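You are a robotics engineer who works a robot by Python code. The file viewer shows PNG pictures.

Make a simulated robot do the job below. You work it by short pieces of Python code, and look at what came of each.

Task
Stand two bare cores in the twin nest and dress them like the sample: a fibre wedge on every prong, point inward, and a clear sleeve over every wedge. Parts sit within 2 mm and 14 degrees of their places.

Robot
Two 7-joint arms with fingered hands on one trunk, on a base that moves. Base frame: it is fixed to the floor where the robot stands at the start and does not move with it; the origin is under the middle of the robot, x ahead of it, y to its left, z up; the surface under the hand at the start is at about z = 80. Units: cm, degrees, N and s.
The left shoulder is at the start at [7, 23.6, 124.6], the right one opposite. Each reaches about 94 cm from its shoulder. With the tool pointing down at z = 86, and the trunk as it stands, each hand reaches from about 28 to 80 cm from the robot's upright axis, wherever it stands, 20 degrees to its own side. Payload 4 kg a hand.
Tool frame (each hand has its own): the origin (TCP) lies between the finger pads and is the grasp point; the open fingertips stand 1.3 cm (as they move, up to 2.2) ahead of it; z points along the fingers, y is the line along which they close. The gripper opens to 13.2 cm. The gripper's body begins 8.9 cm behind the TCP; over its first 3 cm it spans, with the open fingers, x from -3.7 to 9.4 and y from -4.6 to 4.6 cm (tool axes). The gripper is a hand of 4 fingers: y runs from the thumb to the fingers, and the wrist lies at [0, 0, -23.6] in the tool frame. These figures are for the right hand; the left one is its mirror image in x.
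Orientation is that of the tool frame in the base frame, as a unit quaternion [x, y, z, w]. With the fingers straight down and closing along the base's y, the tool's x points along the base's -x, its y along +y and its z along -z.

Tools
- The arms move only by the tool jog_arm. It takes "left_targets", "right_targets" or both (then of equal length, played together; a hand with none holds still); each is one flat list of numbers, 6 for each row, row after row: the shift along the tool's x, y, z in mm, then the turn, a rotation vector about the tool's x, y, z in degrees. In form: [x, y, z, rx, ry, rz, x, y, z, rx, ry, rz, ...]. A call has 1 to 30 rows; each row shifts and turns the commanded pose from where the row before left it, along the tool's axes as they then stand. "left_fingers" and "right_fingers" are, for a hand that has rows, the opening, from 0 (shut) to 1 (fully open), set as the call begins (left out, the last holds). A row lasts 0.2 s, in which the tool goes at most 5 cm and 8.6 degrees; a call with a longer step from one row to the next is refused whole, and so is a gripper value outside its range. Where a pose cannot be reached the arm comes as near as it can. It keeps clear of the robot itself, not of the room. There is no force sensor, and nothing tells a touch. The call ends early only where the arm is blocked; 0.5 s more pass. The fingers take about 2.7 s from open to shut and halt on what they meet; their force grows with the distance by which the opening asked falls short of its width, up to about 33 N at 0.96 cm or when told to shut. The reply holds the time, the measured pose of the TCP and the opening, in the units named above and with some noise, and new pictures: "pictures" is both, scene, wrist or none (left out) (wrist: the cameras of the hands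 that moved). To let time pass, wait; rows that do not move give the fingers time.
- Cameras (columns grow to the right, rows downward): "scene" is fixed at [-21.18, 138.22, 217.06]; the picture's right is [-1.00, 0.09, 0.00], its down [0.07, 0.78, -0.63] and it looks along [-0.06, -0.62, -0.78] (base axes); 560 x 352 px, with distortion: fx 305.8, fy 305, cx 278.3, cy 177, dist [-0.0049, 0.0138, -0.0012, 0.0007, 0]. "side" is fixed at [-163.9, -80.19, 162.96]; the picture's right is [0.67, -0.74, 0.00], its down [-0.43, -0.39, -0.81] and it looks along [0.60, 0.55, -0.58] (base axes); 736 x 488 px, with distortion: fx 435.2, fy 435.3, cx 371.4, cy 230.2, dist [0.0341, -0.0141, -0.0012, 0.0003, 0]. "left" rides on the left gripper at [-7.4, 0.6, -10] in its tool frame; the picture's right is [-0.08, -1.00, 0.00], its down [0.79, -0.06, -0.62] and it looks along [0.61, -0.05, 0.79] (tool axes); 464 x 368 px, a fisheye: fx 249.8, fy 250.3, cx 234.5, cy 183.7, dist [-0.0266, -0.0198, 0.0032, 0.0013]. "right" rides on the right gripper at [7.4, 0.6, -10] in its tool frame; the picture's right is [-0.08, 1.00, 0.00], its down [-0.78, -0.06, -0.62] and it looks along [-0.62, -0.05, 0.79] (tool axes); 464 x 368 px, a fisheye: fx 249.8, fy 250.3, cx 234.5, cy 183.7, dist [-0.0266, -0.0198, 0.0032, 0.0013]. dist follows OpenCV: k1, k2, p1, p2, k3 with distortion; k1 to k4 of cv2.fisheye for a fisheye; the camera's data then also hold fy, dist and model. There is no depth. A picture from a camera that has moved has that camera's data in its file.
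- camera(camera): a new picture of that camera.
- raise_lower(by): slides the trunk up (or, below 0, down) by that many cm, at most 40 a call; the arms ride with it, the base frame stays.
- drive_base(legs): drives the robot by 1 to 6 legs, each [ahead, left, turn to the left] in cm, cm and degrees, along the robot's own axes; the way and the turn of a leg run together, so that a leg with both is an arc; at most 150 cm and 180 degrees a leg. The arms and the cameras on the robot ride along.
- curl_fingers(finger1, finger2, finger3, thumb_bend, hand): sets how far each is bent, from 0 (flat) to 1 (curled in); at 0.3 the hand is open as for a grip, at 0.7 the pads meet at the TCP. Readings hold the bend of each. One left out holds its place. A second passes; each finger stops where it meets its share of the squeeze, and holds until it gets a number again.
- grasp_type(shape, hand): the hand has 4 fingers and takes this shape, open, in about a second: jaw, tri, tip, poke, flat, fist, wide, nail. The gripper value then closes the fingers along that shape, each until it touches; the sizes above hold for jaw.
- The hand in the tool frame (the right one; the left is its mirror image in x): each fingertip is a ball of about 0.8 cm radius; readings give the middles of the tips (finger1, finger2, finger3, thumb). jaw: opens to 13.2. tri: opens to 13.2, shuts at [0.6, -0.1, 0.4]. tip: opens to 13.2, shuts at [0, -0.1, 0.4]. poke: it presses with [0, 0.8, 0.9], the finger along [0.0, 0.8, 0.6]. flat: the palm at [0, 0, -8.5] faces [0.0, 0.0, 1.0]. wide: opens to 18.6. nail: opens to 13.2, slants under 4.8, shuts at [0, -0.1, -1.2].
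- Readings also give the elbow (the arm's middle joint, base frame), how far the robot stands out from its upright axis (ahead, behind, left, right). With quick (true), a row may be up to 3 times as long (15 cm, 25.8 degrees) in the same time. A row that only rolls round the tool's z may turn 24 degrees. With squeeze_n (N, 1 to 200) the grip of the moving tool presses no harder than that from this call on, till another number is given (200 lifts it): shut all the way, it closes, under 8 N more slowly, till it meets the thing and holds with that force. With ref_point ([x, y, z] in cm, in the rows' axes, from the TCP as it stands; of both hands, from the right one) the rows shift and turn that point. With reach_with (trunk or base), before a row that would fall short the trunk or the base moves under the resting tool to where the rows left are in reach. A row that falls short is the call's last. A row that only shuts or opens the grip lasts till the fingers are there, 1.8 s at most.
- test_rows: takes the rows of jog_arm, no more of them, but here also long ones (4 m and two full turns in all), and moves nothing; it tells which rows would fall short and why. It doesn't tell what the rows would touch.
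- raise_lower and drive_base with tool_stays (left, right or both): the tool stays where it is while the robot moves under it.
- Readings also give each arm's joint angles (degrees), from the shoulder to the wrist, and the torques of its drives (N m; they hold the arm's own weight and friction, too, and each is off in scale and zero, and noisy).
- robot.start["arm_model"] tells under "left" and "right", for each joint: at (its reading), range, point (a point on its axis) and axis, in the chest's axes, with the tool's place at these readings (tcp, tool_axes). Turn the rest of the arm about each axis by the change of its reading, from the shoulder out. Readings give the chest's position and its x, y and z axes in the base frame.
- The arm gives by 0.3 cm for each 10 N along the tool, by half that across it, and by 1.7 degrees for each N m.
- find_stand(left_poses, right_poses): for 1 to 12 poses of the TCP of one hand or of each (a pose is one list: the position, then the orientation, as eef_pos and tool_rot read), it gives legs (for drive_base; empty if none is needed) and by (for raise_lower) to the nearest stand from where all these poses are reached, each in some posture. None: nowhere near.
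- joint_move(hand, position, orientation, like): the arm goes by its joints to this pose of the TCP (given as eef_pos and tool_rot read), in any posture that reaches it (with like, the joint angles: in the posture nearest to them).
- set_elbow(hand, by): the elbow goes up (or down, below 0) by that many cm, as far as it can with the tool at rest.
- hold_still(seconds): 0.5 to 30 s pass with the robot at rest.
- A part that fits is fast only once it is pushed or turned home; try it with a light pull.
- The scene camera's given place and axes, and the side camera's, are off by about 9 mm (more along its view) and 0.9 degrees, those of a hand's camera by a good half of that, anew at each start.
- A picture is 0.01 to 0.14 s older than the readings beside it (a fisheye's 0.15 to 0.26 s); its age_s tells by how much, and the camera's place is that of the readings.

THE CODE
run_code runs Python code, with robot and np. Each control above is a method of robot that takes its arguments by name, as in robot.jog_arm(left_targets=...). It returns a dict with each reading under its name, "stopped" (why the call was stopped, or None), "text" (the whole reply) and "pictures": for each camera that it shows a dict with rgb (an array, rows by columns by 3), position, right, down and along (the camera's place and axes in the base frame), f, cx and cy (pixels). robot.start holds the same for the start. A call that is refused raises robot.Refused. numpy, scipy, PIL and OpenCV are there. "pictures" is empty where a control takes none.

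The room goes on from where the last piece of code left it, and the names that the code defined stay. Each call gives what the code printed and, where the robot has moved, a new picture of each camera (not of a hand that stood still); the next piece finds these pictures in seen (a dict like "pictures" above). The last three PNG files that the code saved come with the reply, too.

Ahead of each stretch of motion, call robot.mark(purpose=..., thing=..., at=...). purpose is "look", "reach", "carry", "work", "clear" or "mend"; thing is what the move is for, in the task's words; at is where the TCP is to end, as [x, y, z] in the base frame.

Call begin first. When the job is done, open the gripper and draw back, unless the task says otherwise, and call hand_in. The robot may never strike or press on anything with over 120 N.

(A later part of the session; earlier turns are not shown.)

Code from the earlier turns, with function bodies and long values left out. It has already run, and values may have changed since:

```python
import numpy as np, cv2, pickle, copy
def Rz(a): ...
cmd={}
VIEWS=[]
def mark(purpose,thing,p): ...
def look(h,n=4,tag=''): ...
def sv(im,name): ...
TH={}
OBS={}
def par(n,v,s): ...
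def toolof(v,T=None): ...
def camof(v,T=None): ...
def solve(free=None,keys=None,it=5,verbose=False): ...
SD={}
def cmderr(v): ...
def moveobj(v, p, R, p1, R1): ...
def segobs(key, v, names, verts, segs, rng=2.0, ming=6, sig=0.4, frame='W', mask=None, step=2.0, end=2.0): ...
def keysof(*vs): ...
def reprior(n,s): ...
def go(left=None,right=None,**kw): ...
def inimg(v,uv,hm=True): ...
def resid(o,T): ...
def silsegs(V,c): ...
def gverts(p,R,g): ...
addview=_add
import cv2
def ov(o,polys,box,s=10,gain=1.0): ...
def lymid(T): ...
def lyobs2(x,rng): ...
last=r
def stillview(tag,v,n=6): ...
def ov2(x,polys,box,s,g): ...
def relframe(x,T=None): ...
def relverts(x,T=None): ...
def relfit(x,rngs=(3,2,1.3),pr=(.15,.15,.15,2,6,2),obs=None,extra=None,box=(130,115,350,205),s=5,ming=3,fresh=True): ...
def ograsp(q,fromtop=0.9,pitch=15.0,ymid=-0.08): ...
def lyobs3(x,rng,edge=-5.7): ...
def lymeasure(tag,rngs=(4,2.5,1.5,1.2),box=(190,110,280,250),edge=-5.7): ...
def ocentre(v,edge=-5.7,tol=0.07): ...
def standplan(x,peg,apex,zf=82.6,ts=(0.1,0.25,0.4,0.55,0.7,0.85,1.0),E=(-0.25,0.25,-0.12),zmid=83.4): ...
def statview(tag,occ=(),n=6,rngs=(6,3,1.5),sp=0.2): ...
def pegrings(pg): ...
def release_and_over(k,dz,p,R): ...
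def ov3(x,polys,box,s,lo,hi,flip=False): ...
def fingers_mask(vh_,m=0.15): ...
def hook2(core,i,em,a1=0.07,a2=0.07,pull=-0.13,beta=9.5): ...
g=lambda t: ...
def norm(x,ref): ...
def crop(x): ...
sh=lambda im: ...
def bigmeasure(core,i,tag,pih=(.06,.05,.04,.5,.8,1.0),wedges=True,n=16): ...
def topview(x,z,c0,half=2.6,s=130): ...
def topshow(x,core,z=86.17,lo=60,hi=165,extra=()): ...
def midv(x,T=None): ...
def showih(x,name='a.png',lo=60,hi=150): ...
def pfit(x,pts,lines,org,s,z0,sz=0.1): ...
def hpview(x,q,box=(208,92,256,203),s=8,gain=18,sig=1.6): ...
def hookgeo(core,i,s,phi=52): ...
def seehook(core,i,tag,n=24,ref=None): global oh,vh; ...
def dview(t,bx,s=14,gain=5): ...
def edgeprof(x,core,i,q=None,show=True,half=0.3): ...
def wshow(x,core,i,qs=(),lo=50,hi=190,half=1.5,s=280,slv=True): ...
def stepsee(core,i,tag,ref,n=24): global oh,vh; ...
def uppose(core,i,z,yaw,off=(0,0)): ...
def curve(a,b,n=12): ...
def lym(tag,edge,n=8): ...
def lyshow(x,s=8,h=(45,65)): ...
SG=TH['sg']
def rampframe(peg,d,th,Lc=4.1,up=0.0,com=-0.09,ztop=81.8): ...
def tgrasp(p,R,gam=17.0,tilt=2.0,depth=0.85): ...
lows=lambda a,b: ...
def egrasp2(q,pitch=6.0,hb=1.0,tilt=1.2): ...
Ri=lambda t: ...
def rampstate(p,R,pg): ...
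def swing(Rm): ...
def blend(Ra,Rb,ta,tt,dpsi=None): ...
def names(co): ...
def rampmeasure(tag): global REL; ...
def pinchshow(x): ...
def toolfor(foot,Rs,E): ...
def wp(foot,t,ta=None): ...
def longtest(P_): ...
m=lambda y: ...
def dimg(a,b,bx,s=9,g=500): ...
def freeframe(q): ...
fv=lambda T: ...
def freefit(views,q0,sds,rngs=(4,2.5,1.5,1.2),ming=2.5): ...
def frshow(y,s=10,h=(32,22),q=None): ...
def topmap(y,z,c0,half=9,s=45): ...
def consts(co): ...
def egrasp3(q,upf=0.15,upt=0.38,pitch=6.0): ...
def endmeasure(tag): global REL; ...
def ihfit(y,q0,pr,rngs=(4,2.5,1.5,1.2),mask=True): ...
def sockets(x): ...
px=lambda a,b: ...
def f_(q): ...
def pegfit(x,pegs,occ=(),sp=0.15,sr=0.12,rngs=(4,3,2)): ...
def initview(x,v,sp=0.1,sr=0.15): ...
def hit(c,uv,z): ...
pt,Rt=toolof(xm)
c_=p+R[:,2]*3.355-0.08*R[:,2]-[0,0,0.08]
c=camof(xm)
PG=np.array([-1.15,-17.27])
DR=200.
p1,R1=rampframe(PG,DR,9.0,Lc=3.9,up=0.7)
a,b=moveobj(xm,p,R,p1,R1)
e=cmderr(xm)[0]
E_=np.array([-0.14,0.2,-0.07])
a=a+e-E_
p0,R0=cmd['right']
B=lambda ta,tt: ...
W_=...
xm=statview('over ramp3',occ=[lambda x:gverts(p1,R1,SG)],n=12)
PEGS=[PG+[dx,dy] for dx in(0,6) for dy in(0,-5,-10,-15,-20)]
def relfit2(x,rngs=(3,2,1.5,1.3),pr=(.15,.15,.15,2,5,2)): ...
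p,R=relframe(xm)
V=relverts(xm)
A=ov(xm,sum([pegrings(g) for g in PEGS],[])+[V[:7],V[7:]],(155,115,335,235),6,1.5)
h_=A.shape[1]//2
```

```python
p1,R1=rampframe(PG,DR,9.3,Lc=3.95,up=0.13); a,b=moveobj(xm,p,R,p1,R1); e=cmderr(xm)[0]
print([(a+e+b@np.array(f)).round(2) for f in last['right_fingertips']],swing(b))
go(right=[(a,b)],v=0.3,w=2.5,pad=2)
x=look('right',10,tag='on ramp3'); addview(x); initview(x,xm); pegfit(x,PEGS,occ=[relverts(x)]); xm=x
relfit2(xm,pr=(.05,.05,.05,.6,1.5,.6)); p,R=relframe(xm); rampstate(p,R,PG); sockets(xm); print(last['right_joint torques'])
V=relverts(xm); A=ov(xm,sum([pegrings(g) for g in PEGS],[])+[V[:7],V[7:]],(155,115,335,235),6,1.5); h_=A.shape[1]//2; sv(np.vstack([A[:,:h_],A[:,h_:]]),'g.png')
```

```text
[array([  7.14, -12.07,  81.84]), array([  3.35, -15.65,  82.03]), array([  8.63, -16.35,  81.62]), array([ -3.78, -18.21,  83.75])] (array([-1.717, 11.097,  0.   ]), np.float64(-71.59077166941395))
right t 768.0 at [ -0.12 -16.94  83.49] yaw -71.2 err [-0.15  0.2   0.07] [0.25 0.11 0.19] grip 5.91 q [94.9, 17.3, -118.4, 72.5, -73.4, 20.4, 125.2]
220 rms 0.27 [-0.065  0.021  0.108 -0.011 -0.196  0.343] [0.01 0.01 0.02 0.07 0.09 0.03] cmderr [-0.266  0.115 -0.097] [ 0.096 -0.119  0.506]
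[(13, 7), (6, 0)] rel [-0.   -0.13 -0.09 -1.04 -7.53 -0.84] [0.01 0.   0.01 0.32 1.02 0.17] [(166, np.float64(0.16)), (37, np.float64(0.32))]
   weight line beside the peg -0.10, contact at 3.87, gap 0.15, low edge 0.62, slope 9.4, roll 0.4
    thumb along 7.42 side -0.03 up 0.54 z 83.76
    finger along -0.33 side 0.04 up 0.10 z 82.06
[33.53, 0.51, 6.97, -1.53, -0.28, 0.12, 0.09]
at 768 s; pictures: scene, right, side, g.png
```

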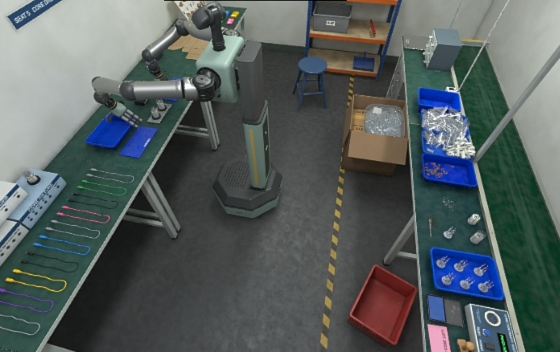

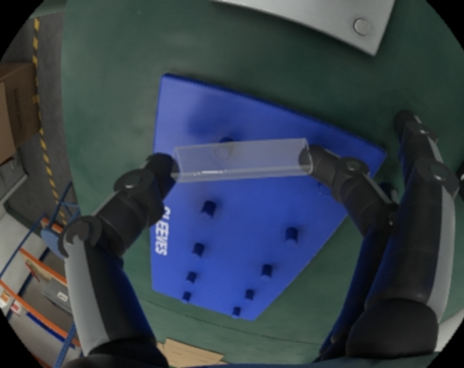

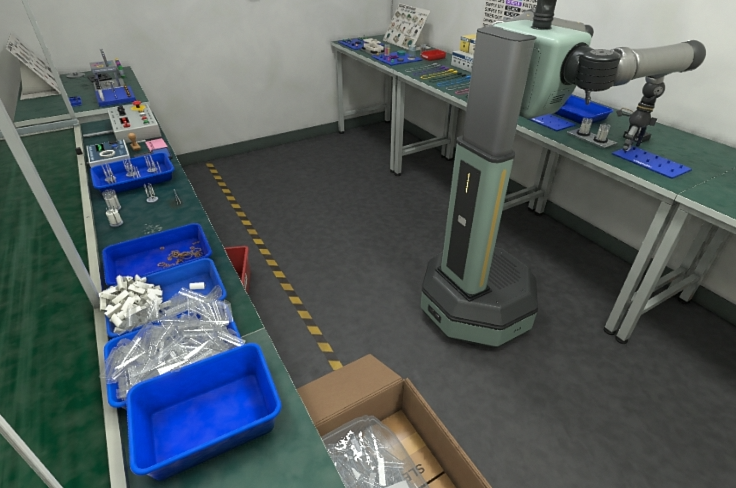

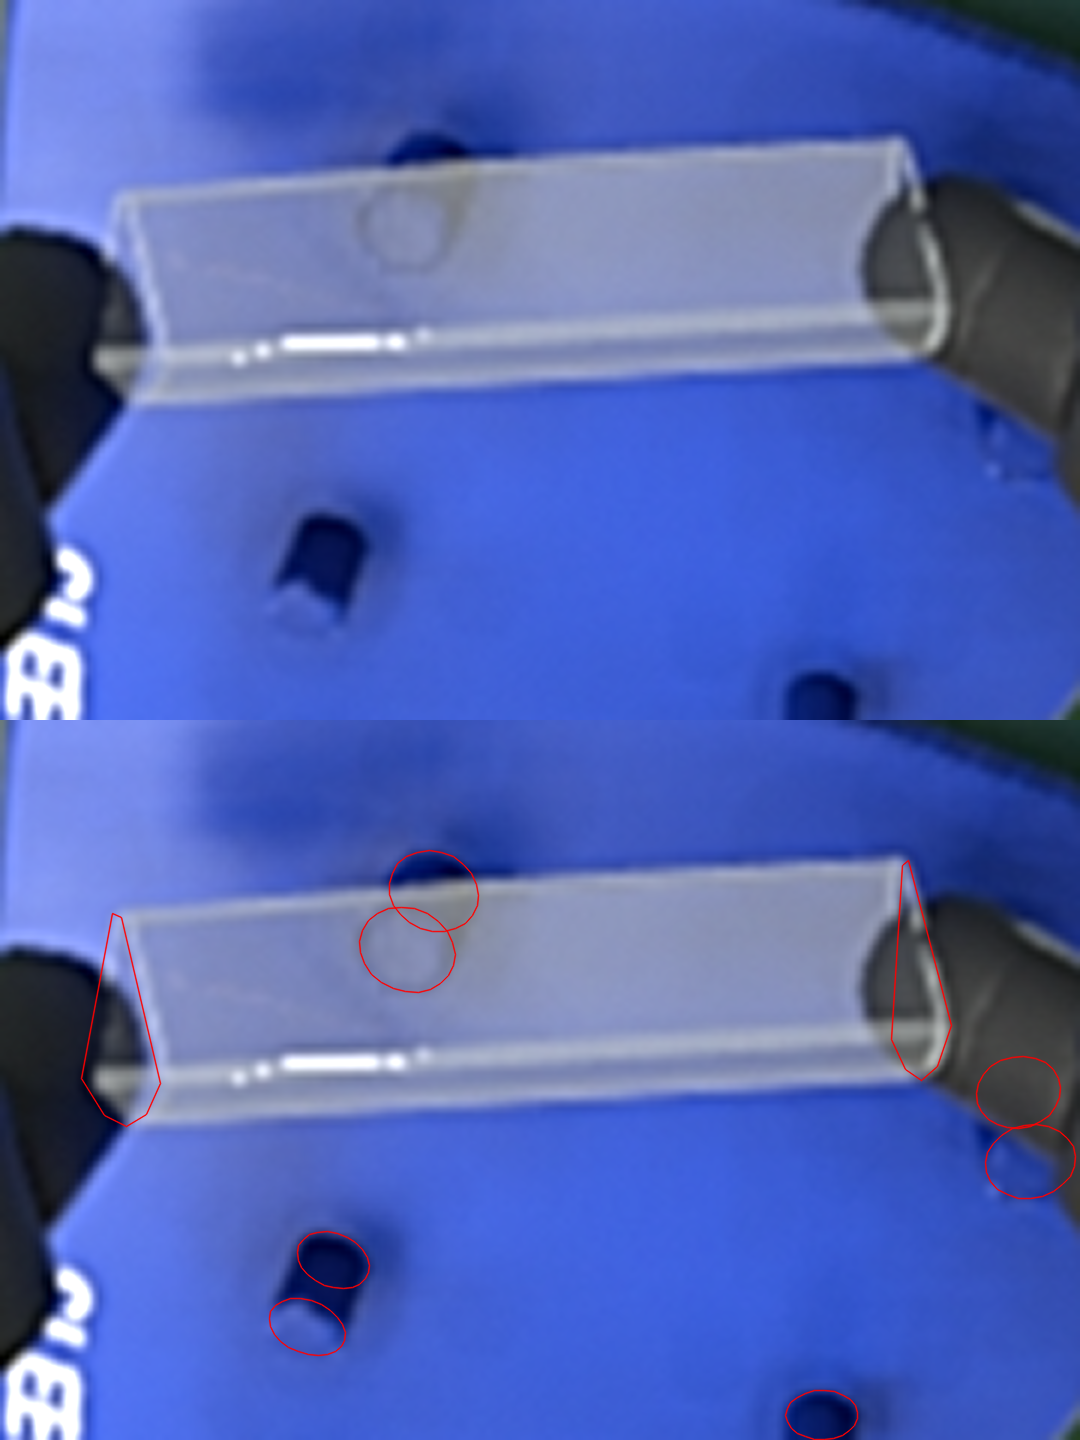

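```python
a=cmd['right'][0]+0.12*Rz(110)[:,0]+0.06*Rz(20)[:,0]+[0,0,-0.02]
go(right=[(a,cmd['right'][1])],v=0.3,pad=2)
x=look('right',10,tag='on ramp3b'); addview(x); initview(x,xm); pegfit(x,PEGS,occ=[relverts(x)]); xm=x
relfit2(xm,pr=(.05,.05,.05,.6,1.5,.6)); p,R=relframe(xm); rampstate(p,R,PG); sockets(xm); print(last['right_joint torques'])
V=relverts(xm); A=ov(xm,sum([pegrings(g) for g in PEGS],[])+[V[:7],V[7:]],(155,115,335,205),6,1.5); h_=A.shape[1]//2; sv(np.vstack([A[:,:h_],A[:,h_:]]),'g.png')
```

```text
right t 768.7 at [ -0.07 -16.76  83.39] yaw -71.3 err [-0.11  0.25 -0.01] [-0.01  0.11  0.13] grip 5.91 q [94.8, 17.1, -118.3, 72.3, -73.4, 20.4, 125.3]
219 rms 0.28 [ 0.013 -0.051  0.137  0.013 -0.069  0.279] [0.01 0.01 0.02 0.07 0.09 0.03] cmderr [-0.239  0.155 -0.037] [ 0.11  -0.05   0.439]
[(13, 7), (6, 0)] rel [-0.   -0.13 -0.09 -1.08 -7.68 -0.86] [0.01 0.   0.01 0.32 1.02 0.17] [(166, np.float64(0.16)), (36, np.float64(0.28))]
   weight line beside the peg 0.05, contact at 3.96, gap 0.21, low edge 0.65, slope 9.5, roll 0.5
    thumb along 7.42 side -0.02 up 0.54 z 83.81
    finger along -0.33 side 0.04 up 0.10 z 82.10
[32.82, 0.25, 6.81, -1.82, -0.27, 0.17, 0.05]
at 769 s; pictures: scene, side, g.png
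```

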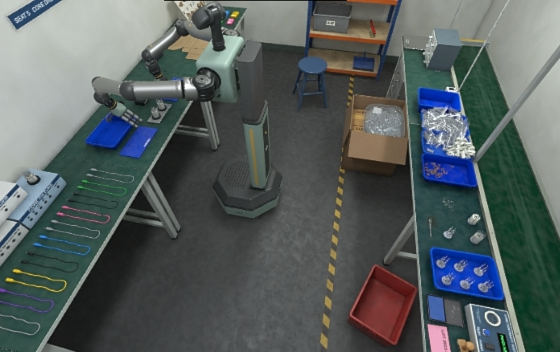

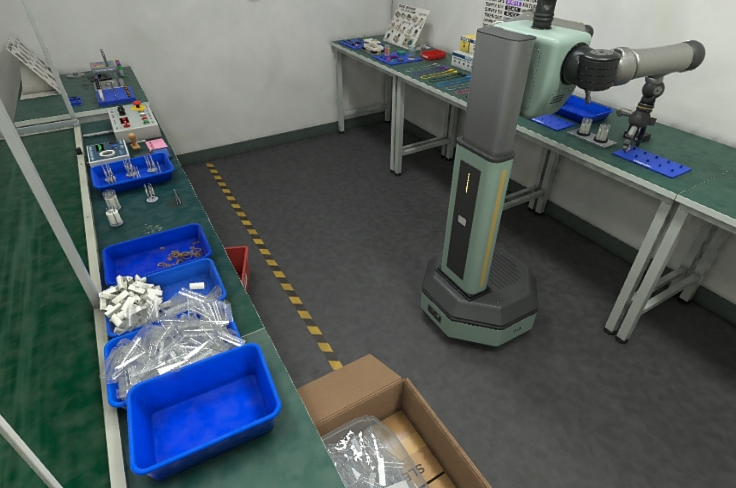

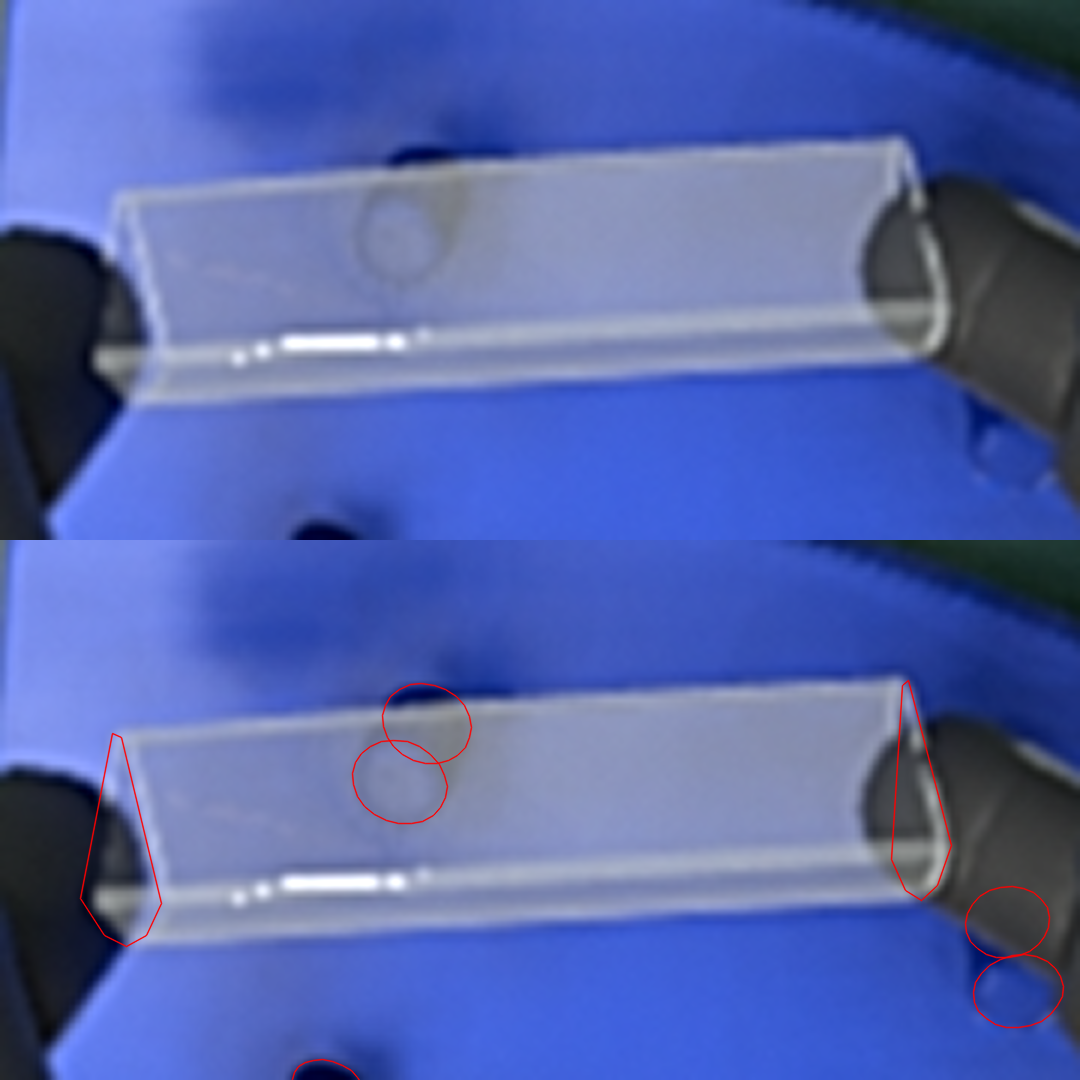

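```python
a=cmd['right'][0]+[0,0,-0.1]
mark('mend','the last clear sleeve, let down on the peg',a)
go(right=[(a,cmd['right'][1])],v=0.3,pad=2)
go(right=[cmd['right']],rf=0.58,pad=2)
x=look('right',10,tag='ramp3 free'); addview(x); initview(x,xm)
p1,R1=rampframe(PG,DR,16.5,Lc=3.96)
pegfit(x,PEGS,occ=[gverts(p1,R1,SG)])
pt,Rt=toolof(x); REL=((p1-pt)@Rt,Rt.T@R1)
relfit(x,rngs=(5,3,2,1.3),pr=(.2,.2,.1,2,4,3),box=(100,100,380,225),s=4); PSL,RSL=relframe(x); rampstate(PSL,RSL,PG); print(last['right_joint torques'],last['right_fingertips']); xr=x
```

```text
right t 769.4 at [ -0.08 -16.76  83.4 ] yaw -71.3 err [-0.12  0.24  0.1 ] [-0.01  0.11  0.13] grip 5.91 q [94.8, 17.1, -118.3, 72.3, -73.3, 20.4, 125.3]
right t 771.3 at [ -0.08 -16.76  83.4 ] yaw -71.3 err [-0.12  0.24  0.1 ] [-0.01  0.11  0.13] grip 7.72 q [94.8, 17.1, -118.3, 72.3, -73.3, 20.4, 125.3]
233 rms 0.35 [ 0.018  0.004  0.067  0.017 -0.064  0.3  ] [0.01 0.01 0.02 0.06 0.09 0.03] cmderr [-0.239  0.198  0.003] [ 0.116 -0.055  0.465]
rel [ 0.12 -0.    0.02 -0.31 -0.2   1.31] [0.06 0.2  0.1  1.95 3.99 2.39] 7 rms 0.48
   weight line beside the peg 0.15, contact at 3.96, gap -0.01, low edge -0.02, slope 16.2, roll 0.5
[32.8, -0.01, 6.93, -1.86, -0.33, 0.2, 0.05] [[2.33, 9.71, -0.72], [-0.06, 4.71, 0.45], [-2.26, 10.09, -0.98], [0.02, -4.75, 0.31]]
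at 771 s; pictures: scene, right, side, g.png
```

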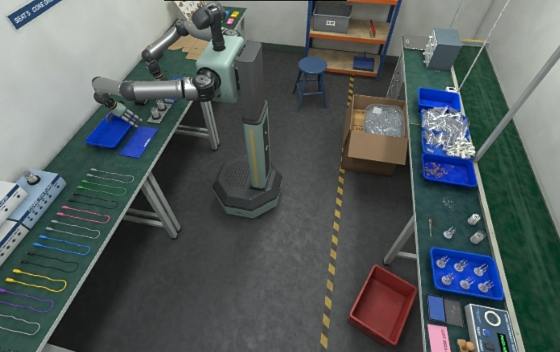

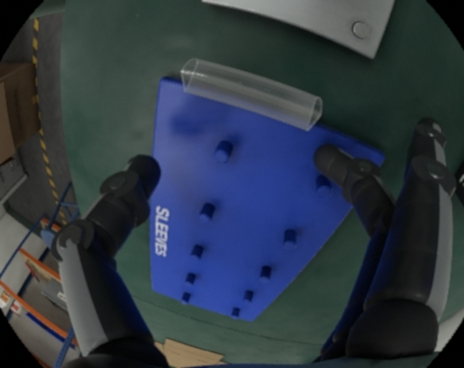

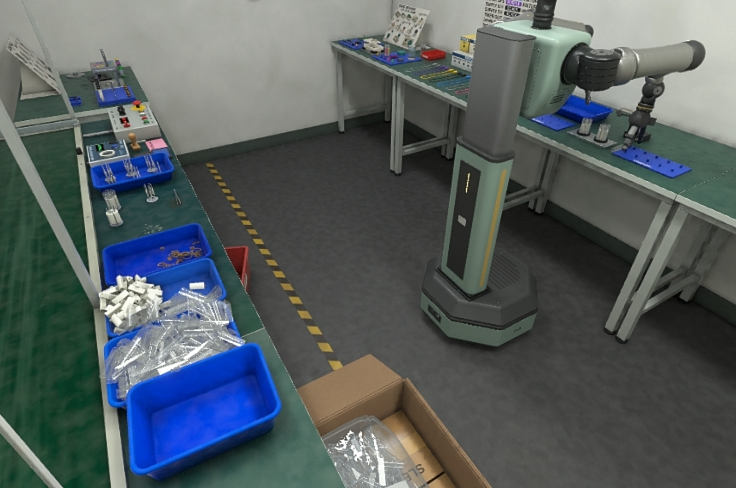

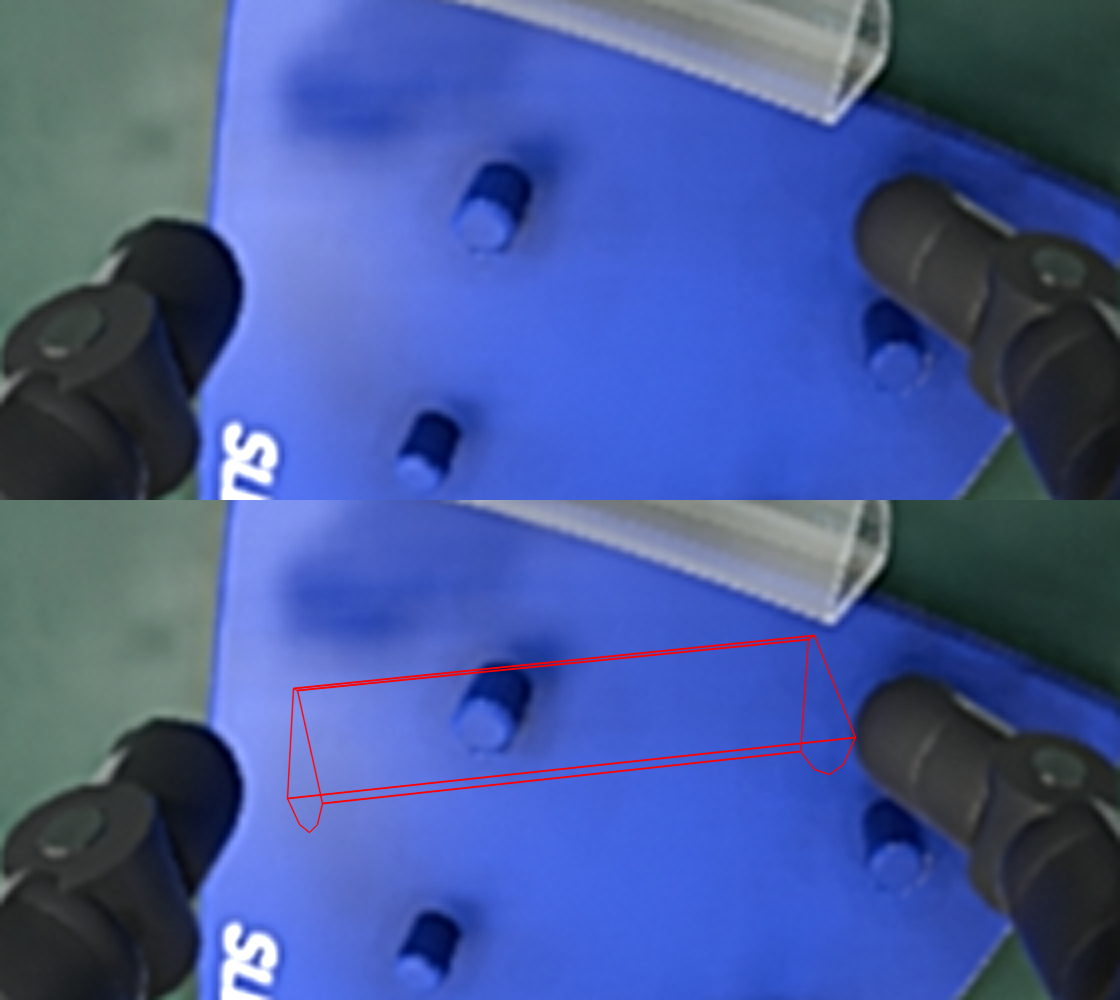

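```python
xr=stillview('rolled off 2',x,n=16)
A=ov(xr,[],(165,45,335,145),10,1.6); sv(A[:,:A.shape[1]//2],'g0.png')
c=camof(xr); A_=hit(c,np.array([195,59.]),80.2); B_=hit(c,np.array([322,99.]),80.2); print(A_,B_,np.linalg.norm(A_-B_))
```

```text
[ -3.981 -12.955  80.2  ] [  2.927 -12.933  80.2  ] 6.908129914392291
at 771 s; pictures: g0.png
```

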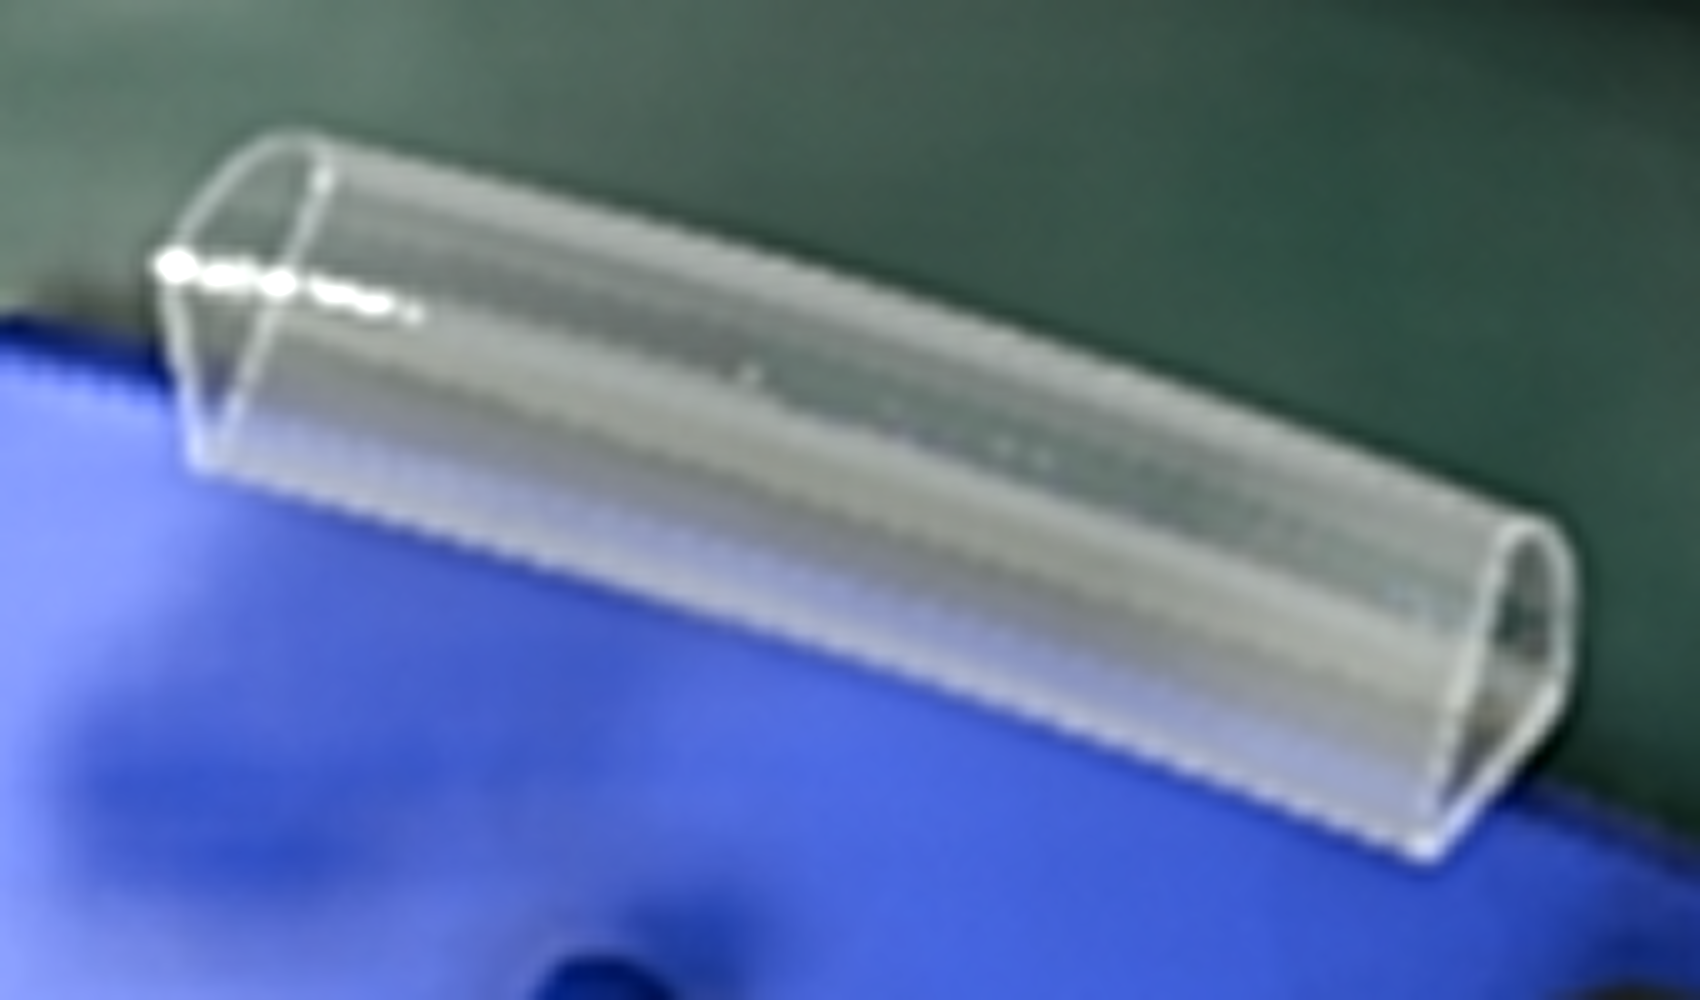

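```python
best=[]
for roll in(-75,-90,-105,-115):
    q0=np.r_[-0.55,-13.85,81.1,0,roll,0]
    q,n,r=freefit([xr],q0,[.3,.3,.2,2,8,.5],rngs=(8,6,4,2.5,1.5,1.2)); print(q.round(2),n,round(r,2)); best.append((r-n/1000,q))
q=min(best,key=lambda t:t[0])[1]; TH['fr']=q.copy(); V=gverts(*freeframe(q),SG); print(V.round(2))
sv(frshow(xr,s=9,h=(85,48)),'g.png')
```

```text
[ -0.64 -13.64  80.93   0.01 -89.92  -0.21] 208 0.13
[ -0.64 -13.64  80.93   0.01 -90.05  -0.21] 208 0.13
[ -0.64 -13.65  80.93   0.   -90.48  -0.24] 208 0.13
[ -0.64 -13.66  80.92  -0.03 -92.33  -0.31] 206 0.16
[[ -3.99 -14.6   81.07]
 [ -3.99 -14.6   80.81]
 [ -4.   -13.17  79.81]
 [ -4.   -12.88  80.34]
 [ -3.99 -12.78  80.94]
 [ -3.99 -12.88  81.54]
 [ -3.99 -13.17  82.08]
 [  2.72 -14.59  81.04]
 [  2.72 -14.59  80.78]
 [  2.71 -13.17  79.78]
 [  2.71 -12.87  80.31]
 [  2.72 -12.77  80.92]
 [  2.72 -12.88  81.52]
 [  2.72 -13.17  82.05]]
at 771 s; pictures: g.png
```

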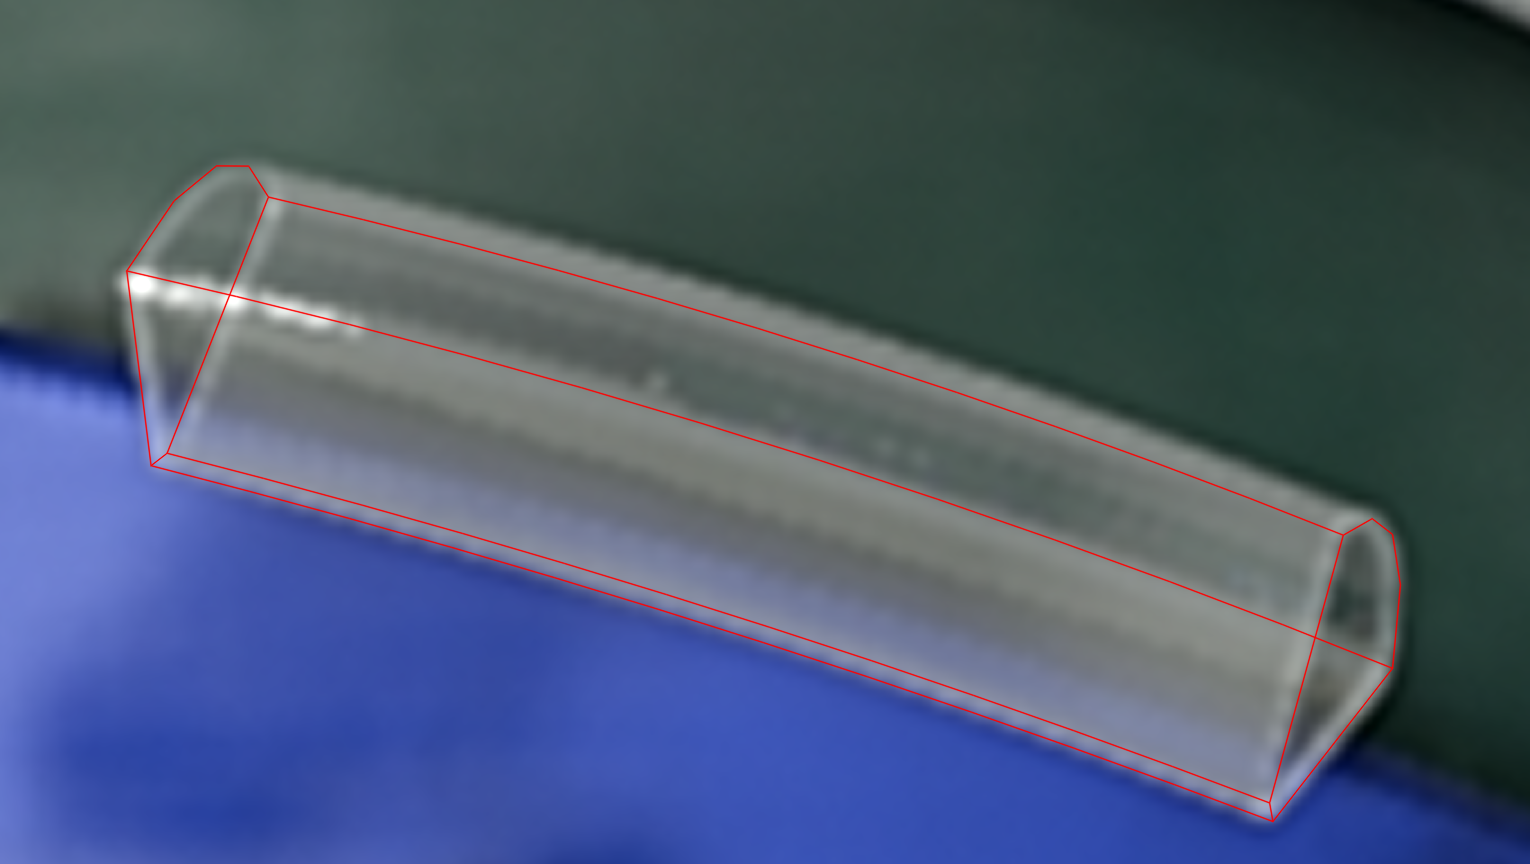

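```python
FRQ2=q.copy(); xr2=xr
VL=list(VIEWS.values()) if isinstance(VIEWS,dict) else list(VIEWS)
print([(v['id'],v['tag']) for v in VL if v['id']>440 and v['hand']=='right'])
```

```text
[(442, 'lean nR1'), (444, 'hooked'), (447, 'chk'), (448, 'again'), (450, 'lean2'), (452, 'hooked'), (455, 'chk'), (457, 'again2'), (459, 'map'), (460, 'lean3'), (462, 'dip3'), (464, 'pull3'), (466, 'down3'), (468, 'clear1'), (470, 'ctx'), (472, 'lean R1 d'), (474, 'dip4'), (476, 'pull4'), (478, 'down4'), (480, 'up4'), (482, 'deep'), (484, 'up s nR1'), (486, 'pre ends4'), (487, 'at ends4'), (488, 'grip ends4'), (489, 'over mat4'), (490, 'laid4'), (491, 'pre over4'), (492, 'at over4'), (493, 'at over4 b'), (494, 'grip over4'), (495, 'over peg4'), (496, 'on peg4'), (497, 'pre s2'), (498, 'at s2'), (499, 'at s2'), (500, 'grip s2'), (505, 'pre ends4b'), (506, 'at ends4b'), (507, 'at ends4c'), (508, 'grip ends4b'), (509, 'over ramp'), (510, 'on ramp'), (511, 'ramp free'), (512, 'pre ramp'), (513, 'at ramp'), (514, 'at ramp b'), (515, 'grip ramp'), (516, 'upright'), (517, 'upright 2'), (519, 'lost2'), (521, 'pre ends4d'), (522, 'at ends4d'), (523, 'at ends4e'), (524, 'grip ends4e'), (525, 'over ramp2'), (526, 'on ramp2'), (527, 'on ramp2b'), (528, 'ramp2 free'), (529, 'rolled off'), (530, 'over ends5'), (531, 'at ends5'), (532, 'at ends5b'), (533, 'grip ends5'), (534, 'over ramp3'), (535, 'on ramp3'), (536, 'on ramp3b'), (537, 'ramp3 free'), (538, 'rolled off 2')]
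at 771 s; pictures: none, as the robot has not moved
```

```python
VD={v['id']:v for v in VL}
ims=[]
for i in(510,511,527,536):
    A=ov(VD[i],[],(130,110,345,205),4,1.6); A=A[:,:A.shape[1]//2].copy(); cv2.putText(A,VD[i]['tag'],(5,25),0,0.8,(255,255,0),2); ims.append(A)
    r=VD[i]['read']; print(i,VD[i]['cmd'][0].round(2),swing(VD[i]['cmd'][1]),r['right_fingertips'],r['right_joint torques'][:2],cmderr(VD[i]))
sv(np.vstack([np.hstack(ims[:2]),np.hstack(ims[2:])]),'g.png')
```

```text
510 [ -0.27 -27.15  83.2 ] (array([-4.044, 10.031,  0.   ]), np.float64(129.83020526223638)) [[2.32, 9.16, -0.49], [-0.05, 3.41, 0.48], [-2.28, 9.21, -0.48], [-0.02, -4.4, 0.4]] [31.97, -0.48] (array([-0.17 ,  0.477, -0.148]), array([0.578, 0.501, 0.154]))
511 [ -0.27 -27.15  83.2 ] (array([-4.044, 10.031,  0.   ]), np.float64(129.83020526223638)) [[2.31, 10.16, -1.17], [-0.08, 4.65, 0.52], [-2.33, 10.19, -1.19], [0.06, -4.85, 0.26]] [31.99, -0.4] (array([-0.17 ,  0.477, -0.148]), array([0.578, 0.501, 0.154]))
527 [ -0.1  -21.7   83.12] (array([-14.511,  -0.055,  -0.   ]), np.float64(-64.54323108147912)) [[2.32, 8.73, -0.05], [-0.04, 3.58, 0.48], [-2.29, 8.82, -0.07], [0.06, -4.04, 0.5]] [30.53, -0.42] (array([-0.053, -0.011, -0.006]), array([0.342, 0.341, 0.341]))
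536 [  0.04 -17.    83.4 ] (array([-1.717, 11.097,  0.   ]), np.float64(-71.59077166941408)) [[2.24, 8.64, -0.13], [0.04, 3.96, 0.52], [-2.29, 8.73, -0.07], [-0.11, -3.8, 0.28]] [32.82, 0.25] (array([-0.239,  0.155, -0.037]), array([ 0.11 , -0.05 ,  0.439]))
at 771 s; pictures: g.png
```

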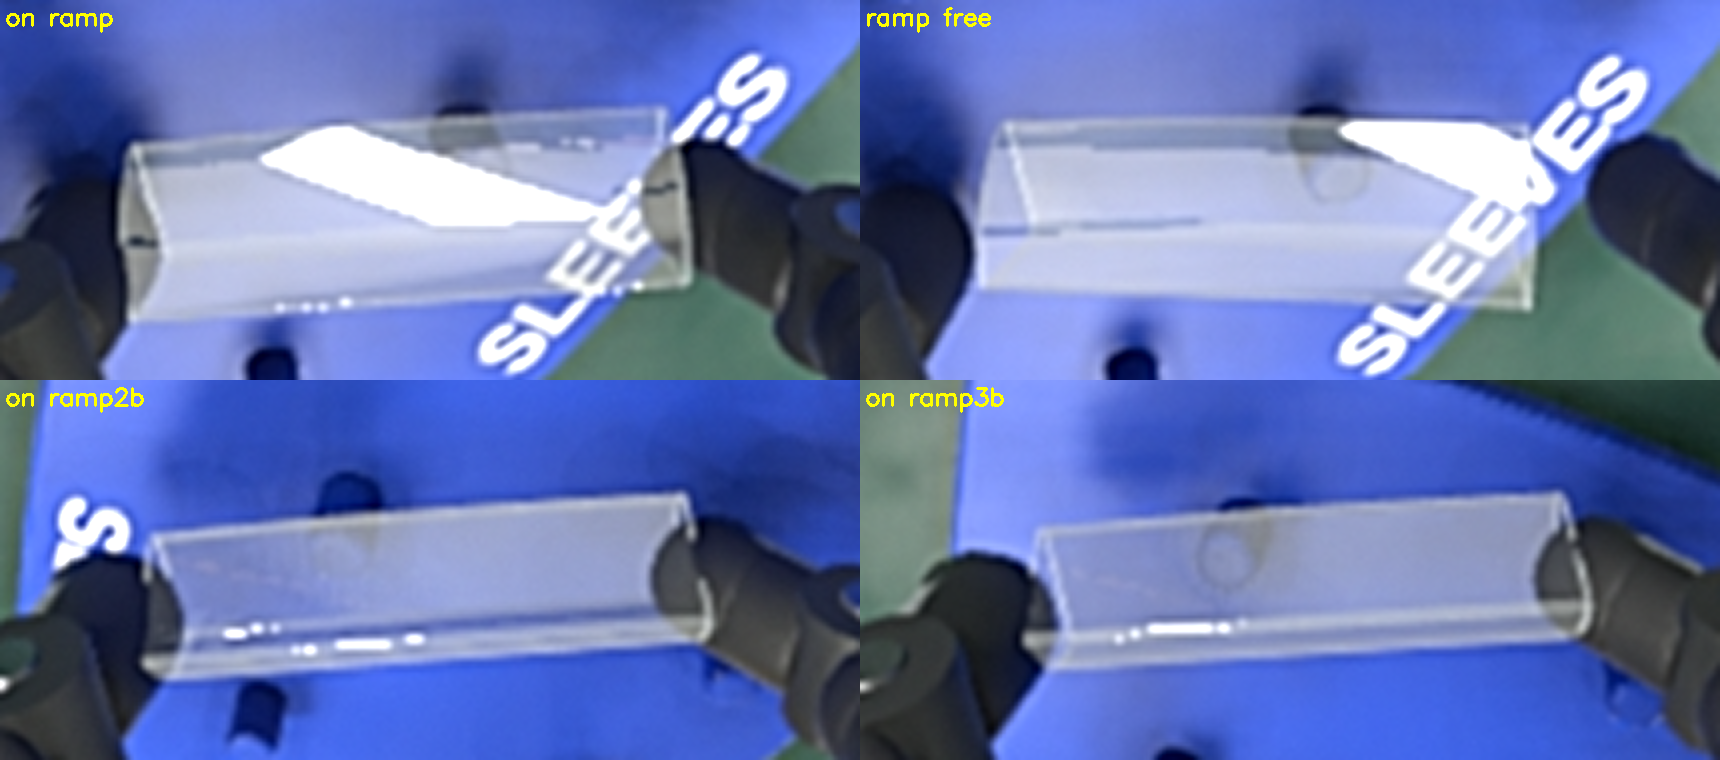

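```python
import linecache
ks=sorted([k for k in linecache.cache if k.startswith('code')],key=lambda s:int(s[4:])); print(ks[0],ks[-1],len(ks))
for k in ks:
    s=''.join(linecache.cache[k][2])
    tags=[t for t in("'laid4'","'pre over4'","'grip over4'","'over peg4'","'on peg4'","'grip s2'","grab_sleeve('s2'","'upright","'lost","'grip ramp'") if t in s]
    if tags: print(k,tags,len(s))
for i in range(486,520):
    if i in VD: v=VD[i]; print(i,v['hand'],v['tag'],v['cmd'][0].round(1),swing(v['cmd'][1])[0].round(0),round(swing(v['cmd'][1])[1]),v['read'].get('time'),v['read'].get(v['hand']+'_joint angles'))
```

```text
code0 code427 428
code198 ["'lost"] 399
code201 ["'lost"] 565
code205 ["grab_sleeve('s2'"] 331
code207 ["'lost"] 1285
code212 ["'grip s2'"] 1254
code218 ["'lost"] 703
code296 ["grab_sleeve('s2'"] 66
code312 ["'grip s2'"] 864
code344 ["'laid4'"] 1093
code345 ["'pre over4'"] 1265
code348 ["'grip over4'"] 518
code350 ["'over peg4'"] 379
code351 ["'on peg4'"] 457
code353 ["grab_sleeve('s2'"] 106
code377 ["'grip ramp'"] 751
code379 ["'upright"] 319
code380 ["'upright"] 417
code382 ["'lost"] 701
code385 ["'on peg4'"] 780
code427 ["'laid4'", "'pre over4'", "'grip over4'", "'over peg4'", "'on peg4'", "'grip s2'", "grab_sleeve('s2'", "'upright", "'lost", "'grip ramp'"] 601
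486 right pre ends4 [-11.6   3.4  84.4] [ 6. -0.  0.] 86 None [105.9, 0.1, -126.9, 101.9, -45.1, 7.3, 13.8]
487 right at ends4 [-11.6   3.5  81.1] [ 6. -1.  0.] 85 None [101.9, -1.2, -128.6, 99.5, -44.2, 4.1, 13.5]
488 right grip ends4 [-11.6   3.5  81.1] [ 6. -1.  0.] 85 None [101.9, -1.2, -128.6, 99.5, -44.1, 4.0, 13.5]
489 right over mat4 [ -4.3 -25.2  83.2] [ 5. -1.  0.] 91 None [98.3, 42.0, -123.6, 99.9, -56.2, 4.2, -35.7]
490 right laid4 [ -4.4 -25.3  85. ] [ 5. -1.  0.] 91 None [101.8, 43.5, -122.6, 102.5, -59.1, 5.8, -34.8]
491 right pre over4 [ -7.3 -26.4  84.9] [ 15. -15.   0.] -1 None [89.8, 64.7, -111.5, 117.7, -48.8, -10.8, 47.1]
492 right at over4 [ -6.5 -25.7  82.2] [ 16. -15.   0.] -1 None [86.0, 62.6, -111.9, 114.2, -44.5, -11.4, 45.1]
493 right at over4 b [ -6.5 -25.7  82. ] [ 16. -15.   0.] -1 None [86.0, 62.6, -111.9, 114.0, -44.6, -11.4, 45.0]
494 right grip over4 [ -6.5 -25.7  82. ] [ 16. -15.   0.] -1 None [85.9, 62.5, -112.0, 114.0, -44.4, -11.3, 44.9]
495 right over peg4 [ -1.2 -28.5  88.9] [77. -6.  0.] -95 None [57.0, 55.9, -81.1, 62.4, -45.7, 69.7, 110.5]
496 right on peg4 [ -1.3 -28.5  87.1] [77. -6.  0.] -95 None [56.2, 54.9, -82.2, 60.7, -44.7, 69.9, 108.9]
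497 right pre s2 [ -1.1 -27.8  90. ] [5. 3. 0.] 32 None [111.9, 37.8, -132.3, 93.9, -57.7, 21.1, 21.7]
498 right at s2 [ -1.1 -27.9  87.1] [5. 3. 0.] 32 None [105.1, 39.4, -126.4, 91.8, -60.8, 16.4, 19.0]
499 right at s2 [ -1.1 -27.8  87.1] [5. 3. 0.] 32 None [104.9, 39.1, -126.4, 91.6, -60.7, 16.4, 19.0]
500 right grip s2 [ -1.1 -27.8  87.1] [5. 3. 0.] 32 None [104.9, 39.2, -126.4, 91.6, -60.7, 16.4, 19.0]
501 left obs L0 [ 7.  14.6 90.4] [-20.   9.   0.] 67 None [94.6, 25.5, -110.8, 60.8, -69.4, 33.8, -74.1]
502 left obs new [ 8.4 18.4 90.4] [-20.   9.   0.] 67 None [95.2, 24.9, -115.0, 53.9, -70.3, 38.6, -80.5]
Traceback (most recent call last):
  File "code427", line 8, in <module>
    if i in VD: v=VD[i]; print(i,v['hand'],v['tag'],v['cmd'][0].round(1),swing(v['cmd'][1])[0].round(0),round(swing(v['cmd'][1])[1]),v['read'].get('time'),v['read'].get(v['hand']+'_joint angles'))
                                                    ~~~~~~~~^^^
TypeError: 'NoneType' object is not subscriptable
at 771 s; pictures: none, as the robot has not moved
```

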